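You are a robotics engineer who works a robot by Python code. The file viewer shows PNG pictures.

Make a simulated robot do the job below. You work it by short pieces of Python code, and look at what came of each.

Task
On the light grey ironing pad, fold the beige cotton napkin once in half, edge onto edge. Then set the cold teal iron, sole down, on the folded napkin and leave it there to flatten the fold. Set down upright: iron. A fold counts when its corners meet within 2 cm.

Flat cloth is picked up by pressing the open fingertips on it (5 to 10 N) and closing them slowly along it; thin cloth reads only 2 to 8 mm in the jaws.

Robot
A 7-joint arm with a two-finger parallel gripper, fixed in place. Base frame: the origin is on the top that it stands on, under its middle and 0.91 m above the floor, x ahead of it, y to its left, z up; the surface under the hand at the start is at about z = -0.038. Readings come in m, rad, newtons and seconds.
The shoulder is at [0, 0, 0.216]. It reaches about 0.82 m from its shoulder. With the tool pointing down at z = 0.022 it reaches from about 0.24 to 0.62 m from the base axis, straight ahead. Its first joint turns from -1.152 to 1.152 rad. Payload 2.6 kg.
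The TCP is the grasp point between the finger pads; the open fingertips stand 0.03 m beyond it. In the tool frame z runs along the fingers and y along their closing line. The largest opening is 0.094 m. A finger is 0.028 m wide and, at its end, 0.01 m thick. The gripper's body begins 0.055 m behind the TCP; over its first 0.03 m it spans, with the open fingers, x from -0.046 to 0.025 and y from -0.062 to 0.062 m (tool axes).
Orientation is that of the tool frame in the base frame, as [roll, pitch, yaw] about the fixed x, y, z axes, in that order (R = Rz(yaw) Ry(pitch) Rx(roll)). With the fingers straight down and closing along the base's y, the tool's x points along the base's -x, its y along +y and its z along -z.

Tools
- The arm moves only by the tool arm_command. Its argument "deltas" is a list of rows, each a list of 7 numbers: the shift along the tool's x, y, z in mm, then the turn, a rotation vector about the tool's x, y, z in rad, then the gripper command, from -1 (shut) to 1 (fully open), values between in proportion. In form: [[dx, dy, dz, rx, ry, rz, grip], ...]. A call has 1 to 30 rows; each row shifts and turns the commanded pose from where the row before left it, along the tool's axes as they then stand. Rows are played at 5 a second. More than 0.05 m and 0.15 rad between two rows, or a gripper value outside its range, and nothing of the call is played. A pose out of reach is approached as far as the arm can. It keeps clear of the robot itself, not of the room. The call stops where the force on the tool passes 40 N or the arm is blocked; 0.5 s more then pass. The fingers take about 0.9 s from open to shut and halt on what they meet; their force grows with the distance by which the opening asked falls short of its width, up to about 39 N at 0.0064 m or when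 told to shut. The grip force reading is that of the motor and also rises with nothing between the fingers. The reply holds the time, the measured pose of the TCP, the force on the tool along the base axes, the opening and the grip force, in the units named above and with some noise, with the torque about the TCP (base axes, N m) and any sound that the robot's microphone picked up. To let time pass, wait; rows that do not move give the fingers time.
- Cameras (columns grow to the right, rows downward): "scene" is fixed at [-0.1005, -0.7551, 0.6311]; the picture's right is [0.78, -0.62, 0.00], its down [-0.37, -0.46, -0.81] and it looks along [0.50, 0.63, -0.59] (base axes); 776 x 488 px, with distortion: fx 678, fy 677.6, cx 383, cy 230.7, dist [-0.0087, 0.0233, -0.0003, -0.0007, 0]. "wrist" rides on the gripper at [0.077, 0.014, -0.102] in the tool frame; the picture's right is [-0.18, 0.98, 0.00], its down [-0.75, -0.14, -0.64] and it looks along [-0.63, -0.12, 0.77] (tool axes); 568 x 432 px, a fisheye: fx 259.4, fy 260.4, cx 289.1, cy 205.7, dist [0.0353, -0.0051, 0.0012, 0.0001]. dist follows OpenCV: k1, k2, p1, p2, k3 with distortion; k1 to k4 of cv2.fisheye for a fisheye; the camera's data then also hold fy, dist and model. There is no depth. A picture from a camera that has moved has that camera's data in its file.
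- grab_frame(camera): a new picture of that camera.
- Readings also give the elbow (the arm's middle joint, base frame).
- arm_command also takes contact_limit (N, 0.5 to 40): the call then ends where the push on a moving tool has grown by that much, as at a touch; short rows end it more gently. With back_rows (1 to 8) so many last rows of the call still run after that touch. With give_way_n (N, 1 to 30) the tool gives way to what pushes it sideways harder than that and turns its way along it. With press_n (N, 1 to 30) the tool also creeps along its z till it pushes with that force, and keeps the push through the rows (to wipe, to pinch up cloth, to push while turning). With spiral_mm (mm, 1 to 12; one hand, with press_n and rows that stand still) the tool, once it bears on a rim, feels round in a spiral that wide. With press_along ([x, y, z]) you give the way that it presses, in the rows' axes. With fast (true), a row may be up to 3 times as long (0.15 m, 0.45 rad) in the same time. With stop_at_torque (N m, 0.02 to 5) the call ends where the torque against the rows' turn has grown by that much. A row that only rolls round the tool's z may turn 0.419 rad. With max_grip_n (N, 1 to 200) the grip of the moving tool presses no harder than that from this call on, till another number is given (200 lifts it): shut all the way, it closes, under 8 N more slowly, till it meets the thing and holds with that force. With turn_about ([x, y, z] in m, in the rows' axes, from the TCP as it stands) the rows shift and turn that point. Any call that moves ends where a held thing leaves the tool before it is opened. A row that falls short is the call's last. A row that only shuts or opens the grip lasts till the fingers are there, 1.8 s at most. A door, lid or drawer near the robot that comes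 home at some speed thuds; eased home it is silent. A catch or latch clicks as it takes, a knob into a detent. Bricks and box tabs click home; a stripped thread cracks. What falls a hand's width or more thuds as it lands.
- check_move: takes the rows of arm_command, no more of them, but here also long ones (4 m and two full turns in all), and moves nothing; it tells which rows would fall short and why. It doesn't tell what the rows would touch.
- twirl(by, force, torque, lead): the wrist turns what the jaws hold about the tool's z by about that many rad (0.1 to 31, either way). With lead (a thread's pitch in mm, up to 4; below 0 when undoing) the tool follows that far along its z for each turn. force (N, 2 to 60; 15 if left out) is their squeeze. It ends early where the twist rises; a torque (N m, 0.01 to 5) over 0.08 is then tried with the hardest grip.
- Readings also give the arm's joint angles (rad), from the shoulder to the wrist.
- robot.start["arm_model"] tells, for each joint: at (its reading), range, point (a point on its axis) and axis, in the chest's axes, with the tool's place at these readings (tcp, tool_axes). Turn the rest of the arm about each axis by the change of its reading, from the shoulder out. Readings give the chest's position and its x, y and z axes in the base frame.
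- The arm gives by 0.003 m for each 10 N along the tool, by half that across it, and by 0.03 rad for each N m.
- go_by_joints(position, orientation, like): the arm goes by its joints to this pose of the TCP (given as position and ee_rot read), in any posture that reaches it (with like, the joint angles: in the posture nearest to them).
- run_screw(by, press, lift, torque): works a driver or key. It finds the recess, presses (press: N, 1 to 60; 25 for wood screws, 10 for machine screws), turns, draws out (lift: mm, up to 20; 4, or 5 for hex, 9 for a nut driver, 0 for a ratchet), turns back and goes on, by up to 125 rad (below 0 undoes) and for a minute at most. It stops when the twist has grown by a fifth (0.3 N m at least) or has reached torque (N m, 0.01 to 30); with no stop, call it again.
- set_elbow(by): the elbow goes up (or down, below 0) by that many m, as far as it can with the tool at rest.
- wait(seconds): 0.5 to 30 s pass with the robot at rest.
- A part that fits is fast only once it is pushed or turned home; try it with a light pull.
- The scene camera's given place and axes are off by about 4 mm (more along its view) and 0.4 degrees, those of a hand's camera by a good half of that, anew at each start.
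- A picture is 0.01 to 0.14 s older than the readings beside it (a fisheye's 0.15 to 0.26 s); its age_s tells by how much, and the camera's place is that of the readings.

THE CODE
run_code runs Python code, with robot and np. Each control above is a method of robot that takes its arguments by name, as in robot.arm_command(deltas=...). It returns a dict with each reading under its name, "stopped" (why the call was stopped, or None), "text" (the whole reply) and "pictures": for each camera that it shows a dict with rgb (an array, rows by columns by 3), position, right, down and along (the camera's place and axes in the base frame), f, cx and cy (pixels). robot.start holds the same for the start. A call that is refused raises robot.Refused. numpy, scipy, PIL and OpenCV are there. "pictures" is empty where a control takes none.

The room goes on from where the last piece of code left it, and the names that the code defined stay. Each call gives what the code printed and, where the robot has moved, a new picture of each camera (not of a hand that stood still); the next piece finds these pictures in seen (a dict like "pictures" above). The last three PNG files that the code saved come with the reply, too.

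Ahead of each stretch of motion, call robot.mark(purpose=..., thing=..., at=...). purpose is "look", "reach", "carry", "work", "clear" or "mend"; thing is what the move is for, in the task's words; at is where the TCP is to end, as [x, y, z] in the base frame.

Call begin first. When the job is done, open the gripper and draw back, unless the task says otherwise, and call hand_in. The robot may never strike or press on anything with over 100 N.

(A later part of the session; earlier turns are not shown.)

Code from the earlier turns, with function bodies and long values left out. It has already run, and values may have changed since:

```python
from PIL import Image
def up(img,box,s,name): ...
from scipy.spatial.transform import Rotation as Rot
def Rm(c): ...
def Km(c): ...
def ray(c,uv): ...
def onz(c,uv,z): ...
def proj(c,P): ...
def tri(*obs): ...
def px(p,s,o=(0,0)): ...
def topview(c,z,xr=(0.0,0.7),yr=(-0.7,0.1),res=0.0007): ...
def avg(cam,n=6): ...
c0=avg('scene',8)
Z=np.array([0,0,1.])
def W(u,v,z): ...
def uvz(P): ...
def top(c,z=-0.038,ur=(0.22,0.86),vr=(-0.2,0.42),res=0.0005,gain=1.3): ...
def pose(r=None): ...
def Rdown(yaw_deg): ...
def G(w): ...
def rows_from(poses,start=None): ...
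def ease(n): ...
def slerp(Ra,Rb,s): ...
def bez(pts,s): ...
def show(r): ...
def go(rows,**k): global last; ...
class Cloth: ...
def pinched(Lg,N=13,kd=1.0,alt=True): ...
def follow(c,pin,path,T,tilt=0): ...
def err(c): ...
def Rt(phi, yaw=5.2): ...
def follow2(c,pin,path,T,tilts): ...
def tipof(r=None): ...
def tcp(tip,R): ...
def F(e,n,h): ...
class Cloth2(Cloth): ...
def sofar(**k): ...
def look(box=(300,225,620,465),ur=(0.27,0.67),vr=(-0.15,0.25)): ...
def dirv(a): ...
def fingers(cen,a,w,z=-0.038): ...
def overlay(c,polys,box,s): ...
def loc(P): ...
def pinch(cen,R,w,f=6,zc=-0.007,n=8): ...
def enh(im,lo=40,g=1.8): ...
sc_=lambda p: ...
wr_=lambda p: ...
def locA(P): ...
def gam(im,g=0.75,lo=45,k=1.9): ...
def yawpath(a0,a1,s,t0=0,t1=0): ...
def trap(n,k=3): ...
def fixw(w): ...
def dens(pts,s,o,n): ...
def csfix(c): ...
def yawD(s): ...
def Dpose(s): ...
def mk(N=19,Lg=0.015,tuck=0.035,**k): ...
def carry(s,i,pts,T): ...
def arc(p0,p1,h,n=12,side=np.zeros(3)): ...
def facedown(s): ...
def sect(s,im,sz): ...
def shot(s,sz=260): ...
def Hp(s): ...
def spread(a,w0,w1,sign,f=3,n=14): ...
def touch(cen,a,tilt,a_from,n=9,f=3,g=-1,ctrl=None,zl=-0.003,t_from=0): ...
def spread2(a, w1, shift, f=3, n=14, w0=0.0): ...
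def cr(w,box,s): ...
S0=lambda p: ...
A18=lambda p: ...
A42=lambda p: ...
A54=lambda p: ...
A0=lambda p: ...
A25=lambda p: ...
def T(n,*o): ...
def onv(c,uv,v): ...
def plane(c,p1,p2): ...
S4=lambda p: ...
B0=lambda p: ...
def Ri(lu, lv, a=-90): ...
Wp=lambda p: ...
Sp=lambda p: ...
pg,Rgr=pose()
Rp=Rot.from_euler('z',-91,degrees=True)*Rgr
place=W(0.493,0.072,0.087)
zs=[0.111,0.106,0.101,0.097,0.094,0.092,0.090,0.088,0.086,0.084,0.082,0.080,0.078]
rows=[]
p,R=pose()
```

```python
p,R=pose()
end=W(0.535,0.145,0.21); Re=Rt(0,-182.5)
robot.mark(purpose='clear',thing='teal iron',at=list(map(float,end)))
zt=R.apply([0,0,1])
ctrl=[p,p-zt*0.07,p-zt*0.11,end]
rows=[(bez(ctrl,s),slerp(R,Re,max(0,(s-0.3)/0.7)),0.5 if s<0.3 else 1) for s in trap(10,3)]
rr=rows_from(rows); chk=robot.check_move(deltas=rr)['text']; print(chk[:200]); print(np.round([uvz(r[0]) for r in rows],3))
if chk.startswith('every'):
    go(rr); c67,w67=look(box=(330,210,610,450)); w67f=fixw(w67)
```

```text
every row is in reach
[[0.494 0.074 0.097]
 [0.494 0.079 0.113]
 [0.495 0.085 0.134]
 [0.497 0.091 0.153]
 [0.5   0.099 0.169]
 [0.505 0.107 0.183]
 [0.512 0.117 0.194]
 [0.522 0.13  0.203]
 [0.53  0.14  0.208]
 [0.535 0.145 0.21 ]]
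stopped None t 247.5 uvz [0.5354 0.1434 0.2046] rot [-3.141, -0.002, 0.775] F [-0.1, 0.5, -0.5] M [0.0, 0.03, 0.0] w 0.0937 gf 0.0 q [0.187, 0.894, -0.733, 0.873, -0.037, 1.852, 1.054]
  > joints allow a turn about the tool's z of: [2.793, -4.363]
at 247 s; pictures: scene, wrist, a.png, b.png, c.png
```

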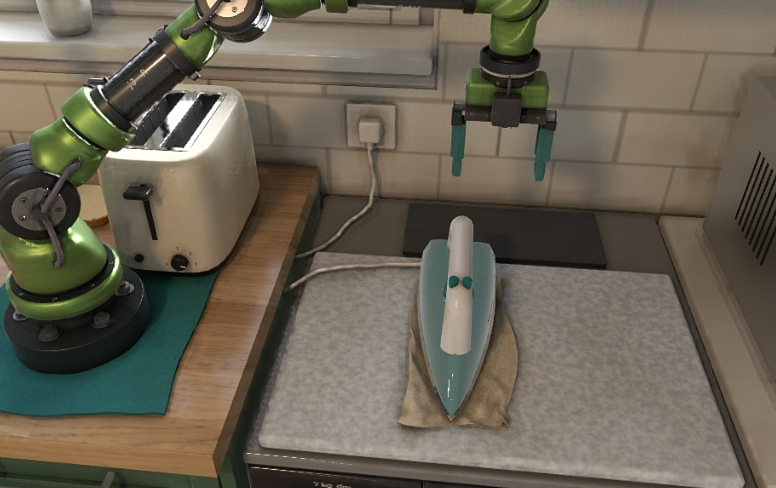

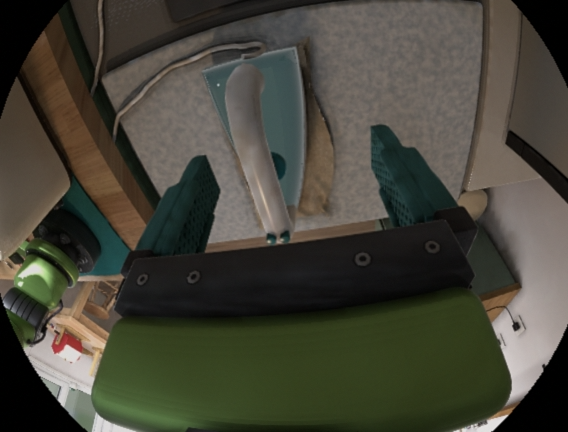

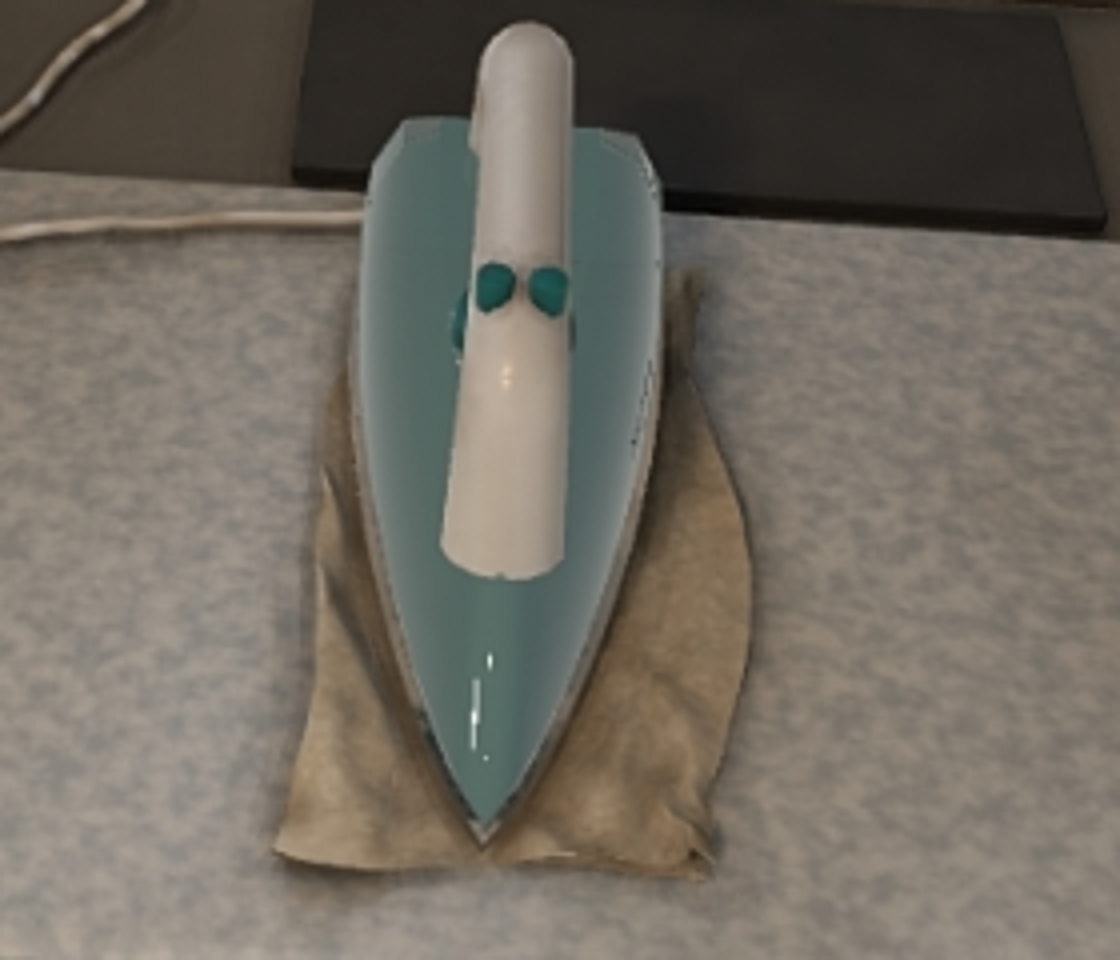

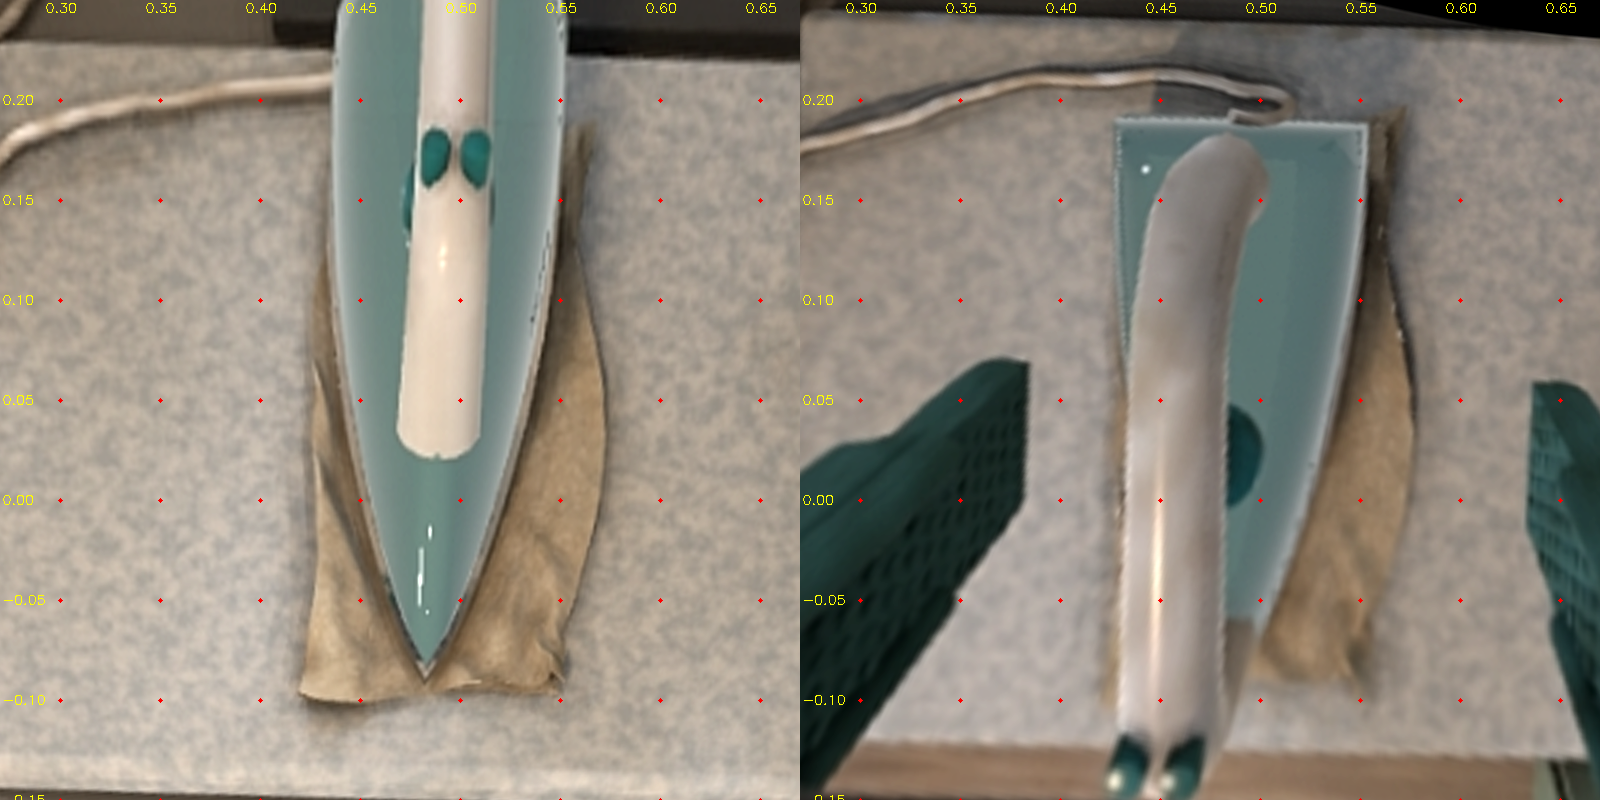

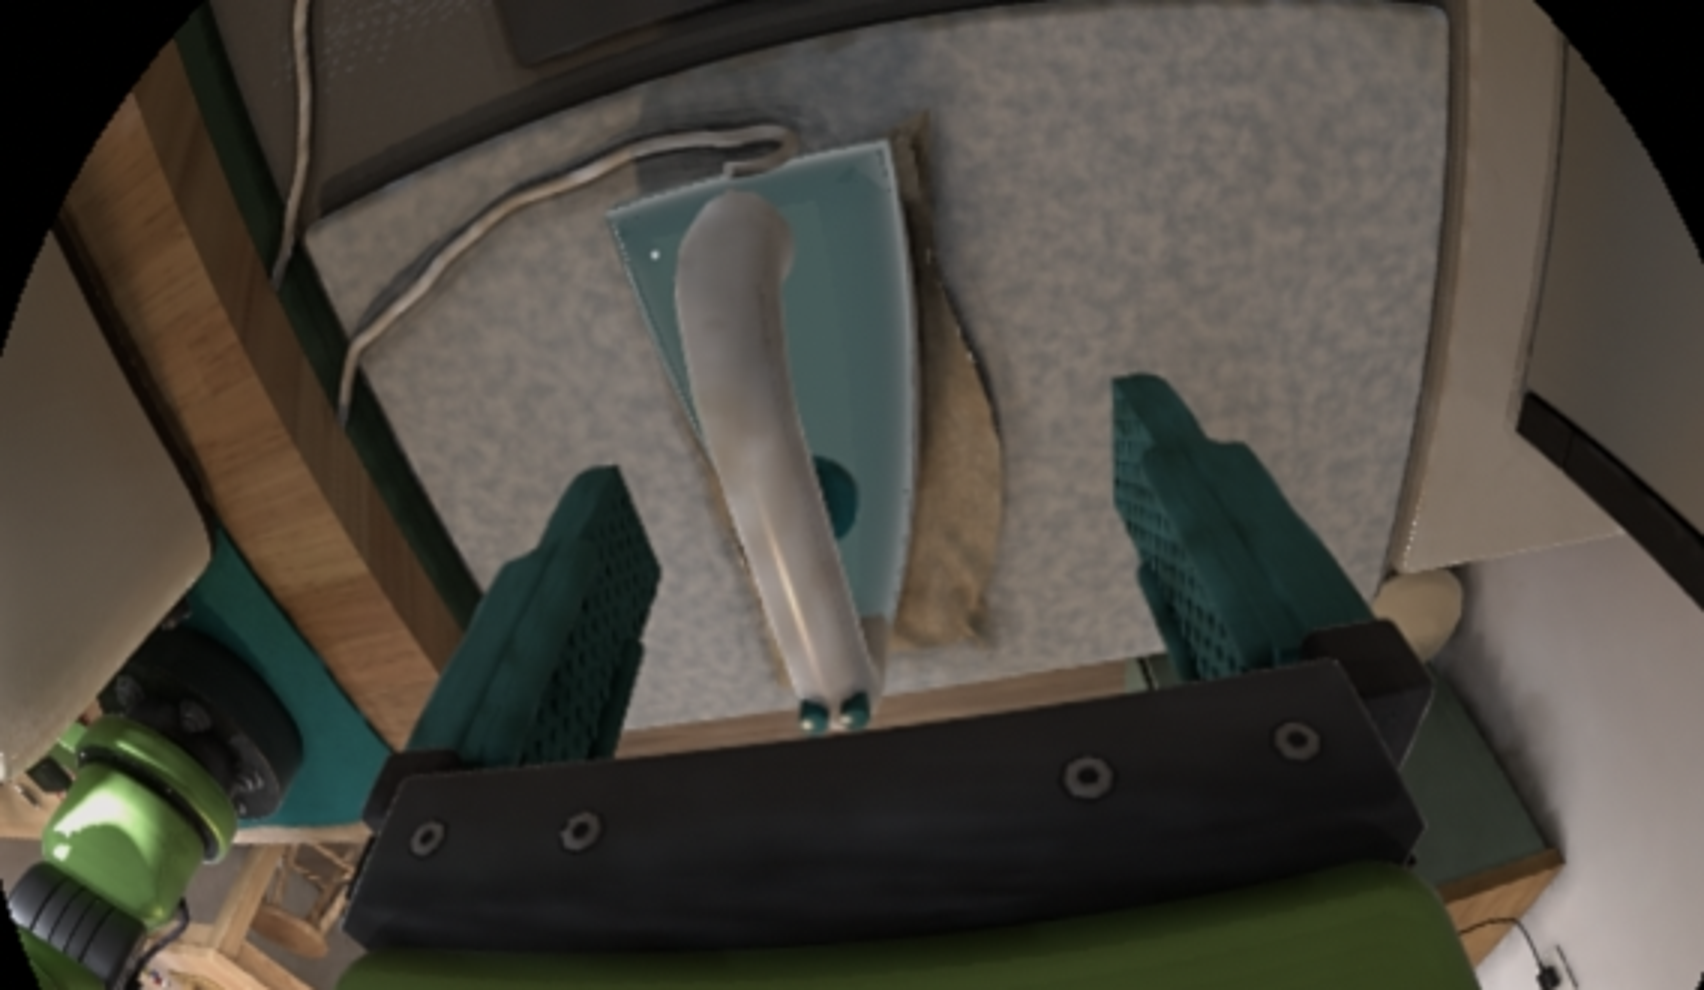

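```python
r=robot.wait(seconds=3)
c68=avg('scene',12); w68=avg('wrist',12); w68f=fixw(w68); c68f=csfix(c68)
def cs2(w,box,s,lo=None,hi=None):
    x0,y0,x1,y1=box; im=w['rgb'][y0:y1,x0:x1].astype(float)
    lo=np.percentile(im,1); hi=np.percentile(im,99.5)
    im=np.clip((im-lo)/(hi-lo),0,1)*255
    return np.array(Image.fromarray(im.astype(np.uint8)).resize(((x1-x0)*s,(y1-y0)*s),Image.BICUBIC))
Image.fromarray(np.hstack([cs2(c68,(488,268,518,298),24),cs2(w68,(288,30,318,60),24)])).save('a.png')
Image.fromarray(np.hstack([cs2(c68,(490,405,520,435),24),cs2(w68,(308,192,338,222),24)])).save('b.png')
Image.fromarray(np.hstack([c0['rgb'],c68['rgb']])).save('c.png')
print(np.abs(c68['rgb'][210:440,390:530].astype(float)-c67['rgb'][210:440,390:530]).mean())
```

```text
0.36025879917184267
at 250 s; pictures: scene, wrist, a.png, b.png, c.png
```

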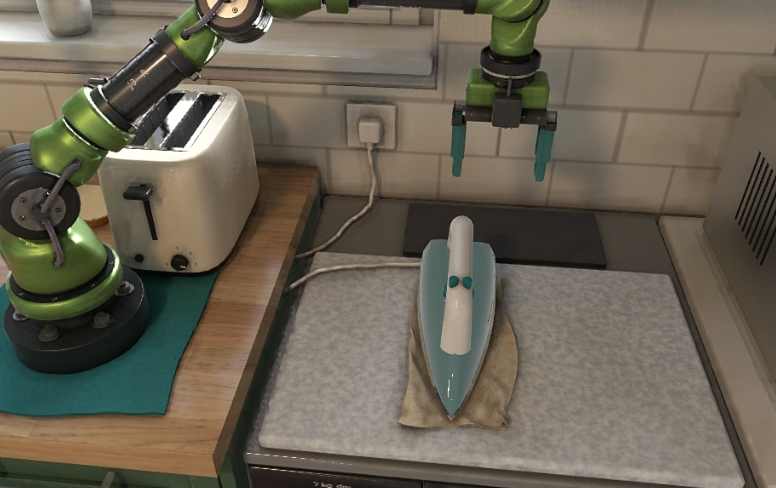

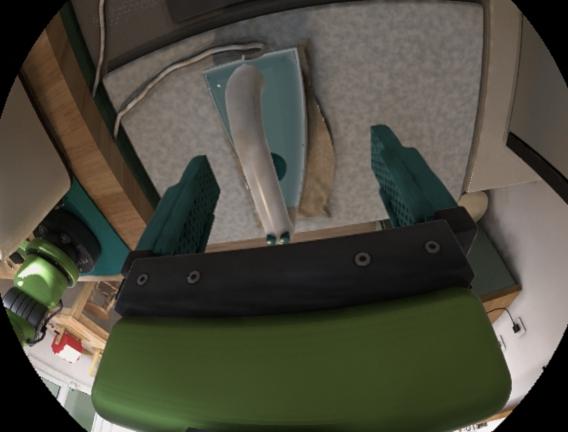

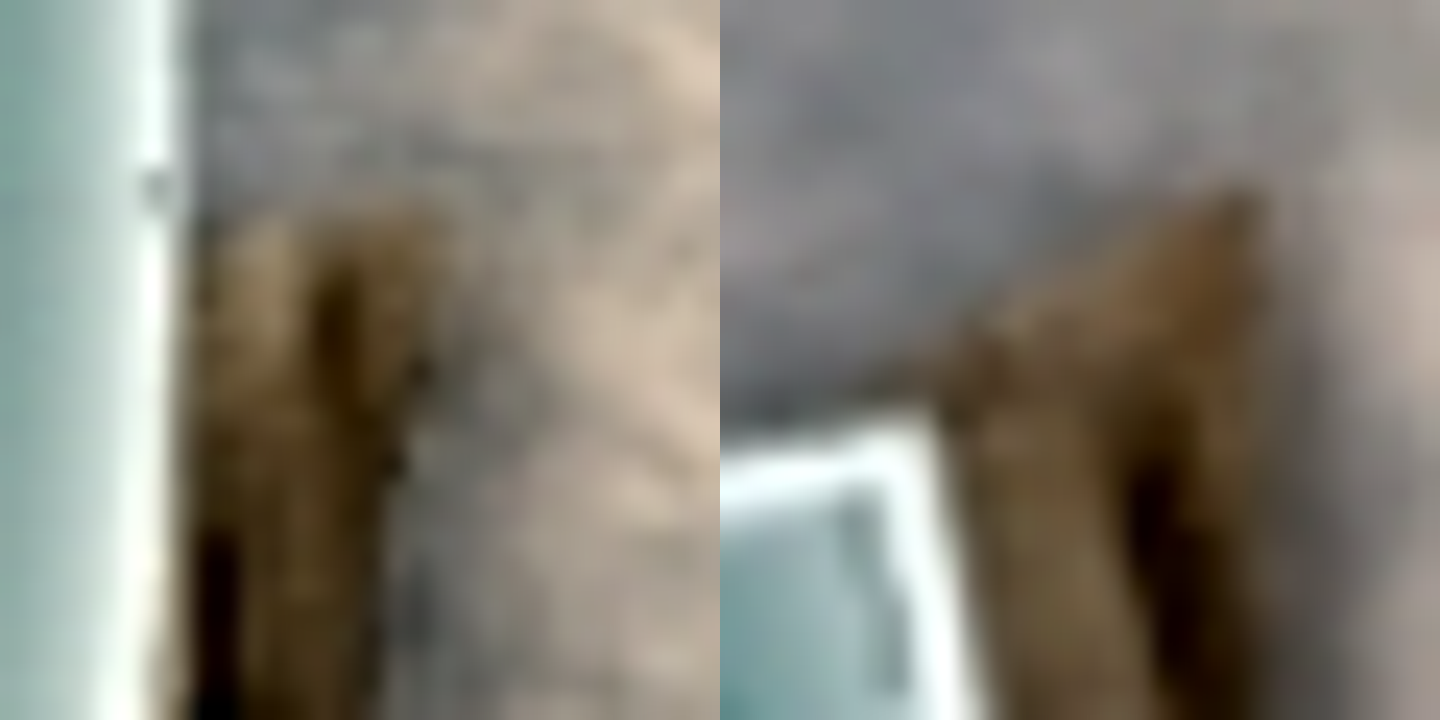

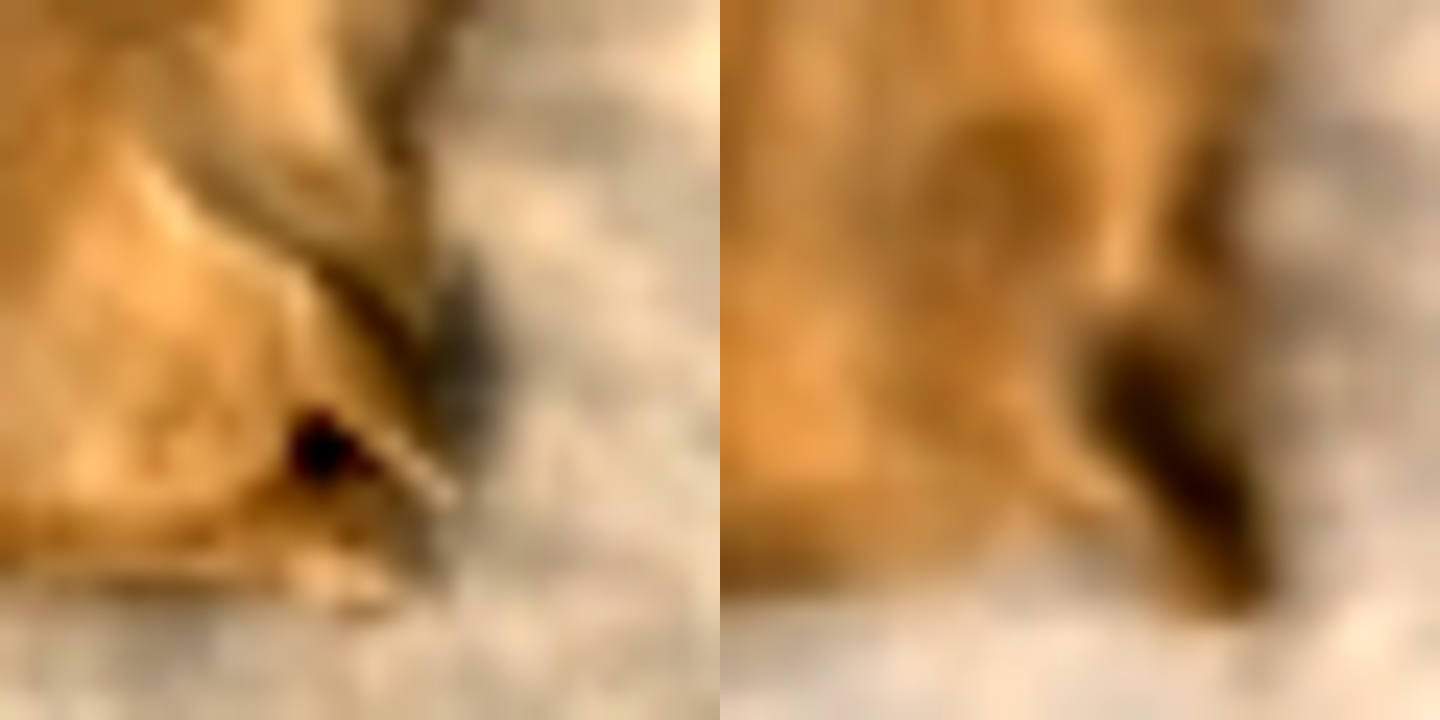

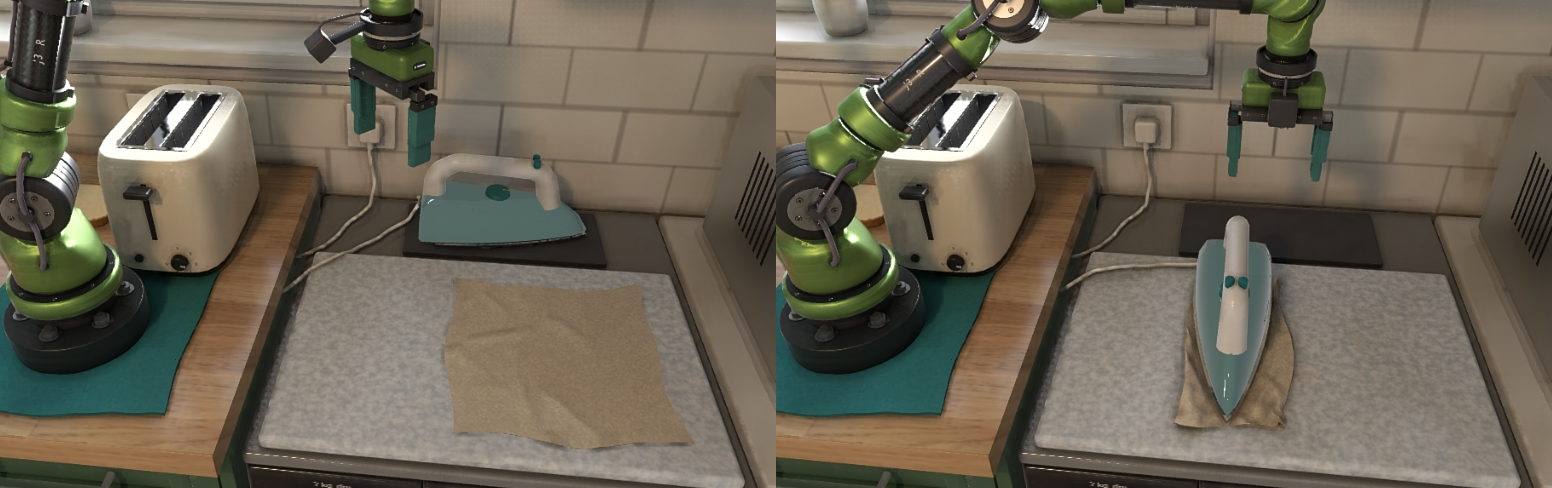

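```python
Sa=lambda p:(c68f,px(p,24,(488,268))); Wa=lambda p:(w68f,px((p[0]-720,p[1]),24,(288,30)))
Sb=lambda p:(c68f,px(p,24,(490,405))); Wb=lambda p:(w68f,px((p[0]-720,p[1]),24,(308,192)))
B_=T('B',Sa((450,200)),Wa((1265,180)))
for wp in [(1090,330),(1105,380),(1115,420)]:
    A_=T('A',Sa((312,235)),Wa(wp)); print(' AB',round(np.linalg.norm(A_-B_),4))
D_=T('D',Sb((462,503)),Wb((1265,615))); C_=onz(*Sb((395,612)),-0.037); print(uvz(C_),'CD',np.linalg.norm(C_-D_))
Image.fromarray(np.hstack([cs2(w68,(280,25,330,105),10),cs2(c68,(475,260,525,340),10)])).save('a.png')
```

```text
B [ 0.5725  0.1941 -0.0381] [0.0001 0.0001]
A [ 0.5626  0.1881 -0.0365] [0.0006 0.0006]
 AB 0.0117
A [ 0.5625  0.1856 -0.0344] [0.0003 0.0003]
 AB 0.0137
A [ 0.5624  0.1836 -0.0328] [0.0002 0.0002]
 AB 0.0156
D [ 0.5538 -0.0959 -0.0274] [0.0011 0.0011]
[ 0.5526 -0.0953 -0.037 ] CD 0.00964110369926843
at 250 s; pictures: a.png
```

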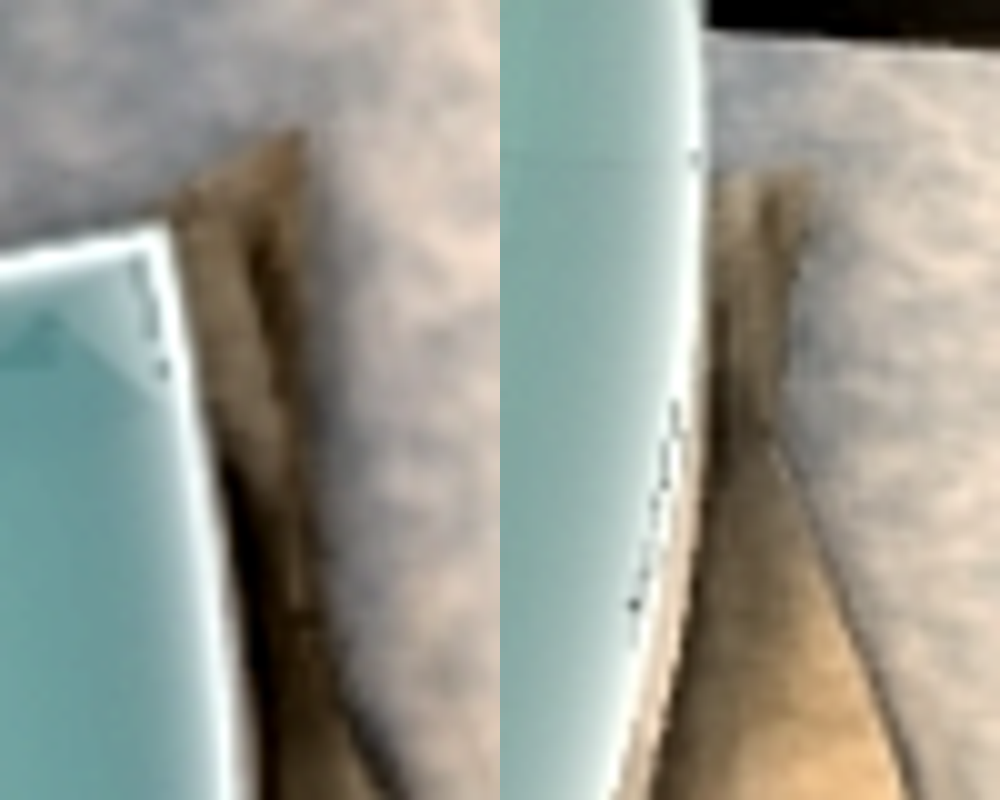

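Request:
hand_in()

```text
Handed in.
```

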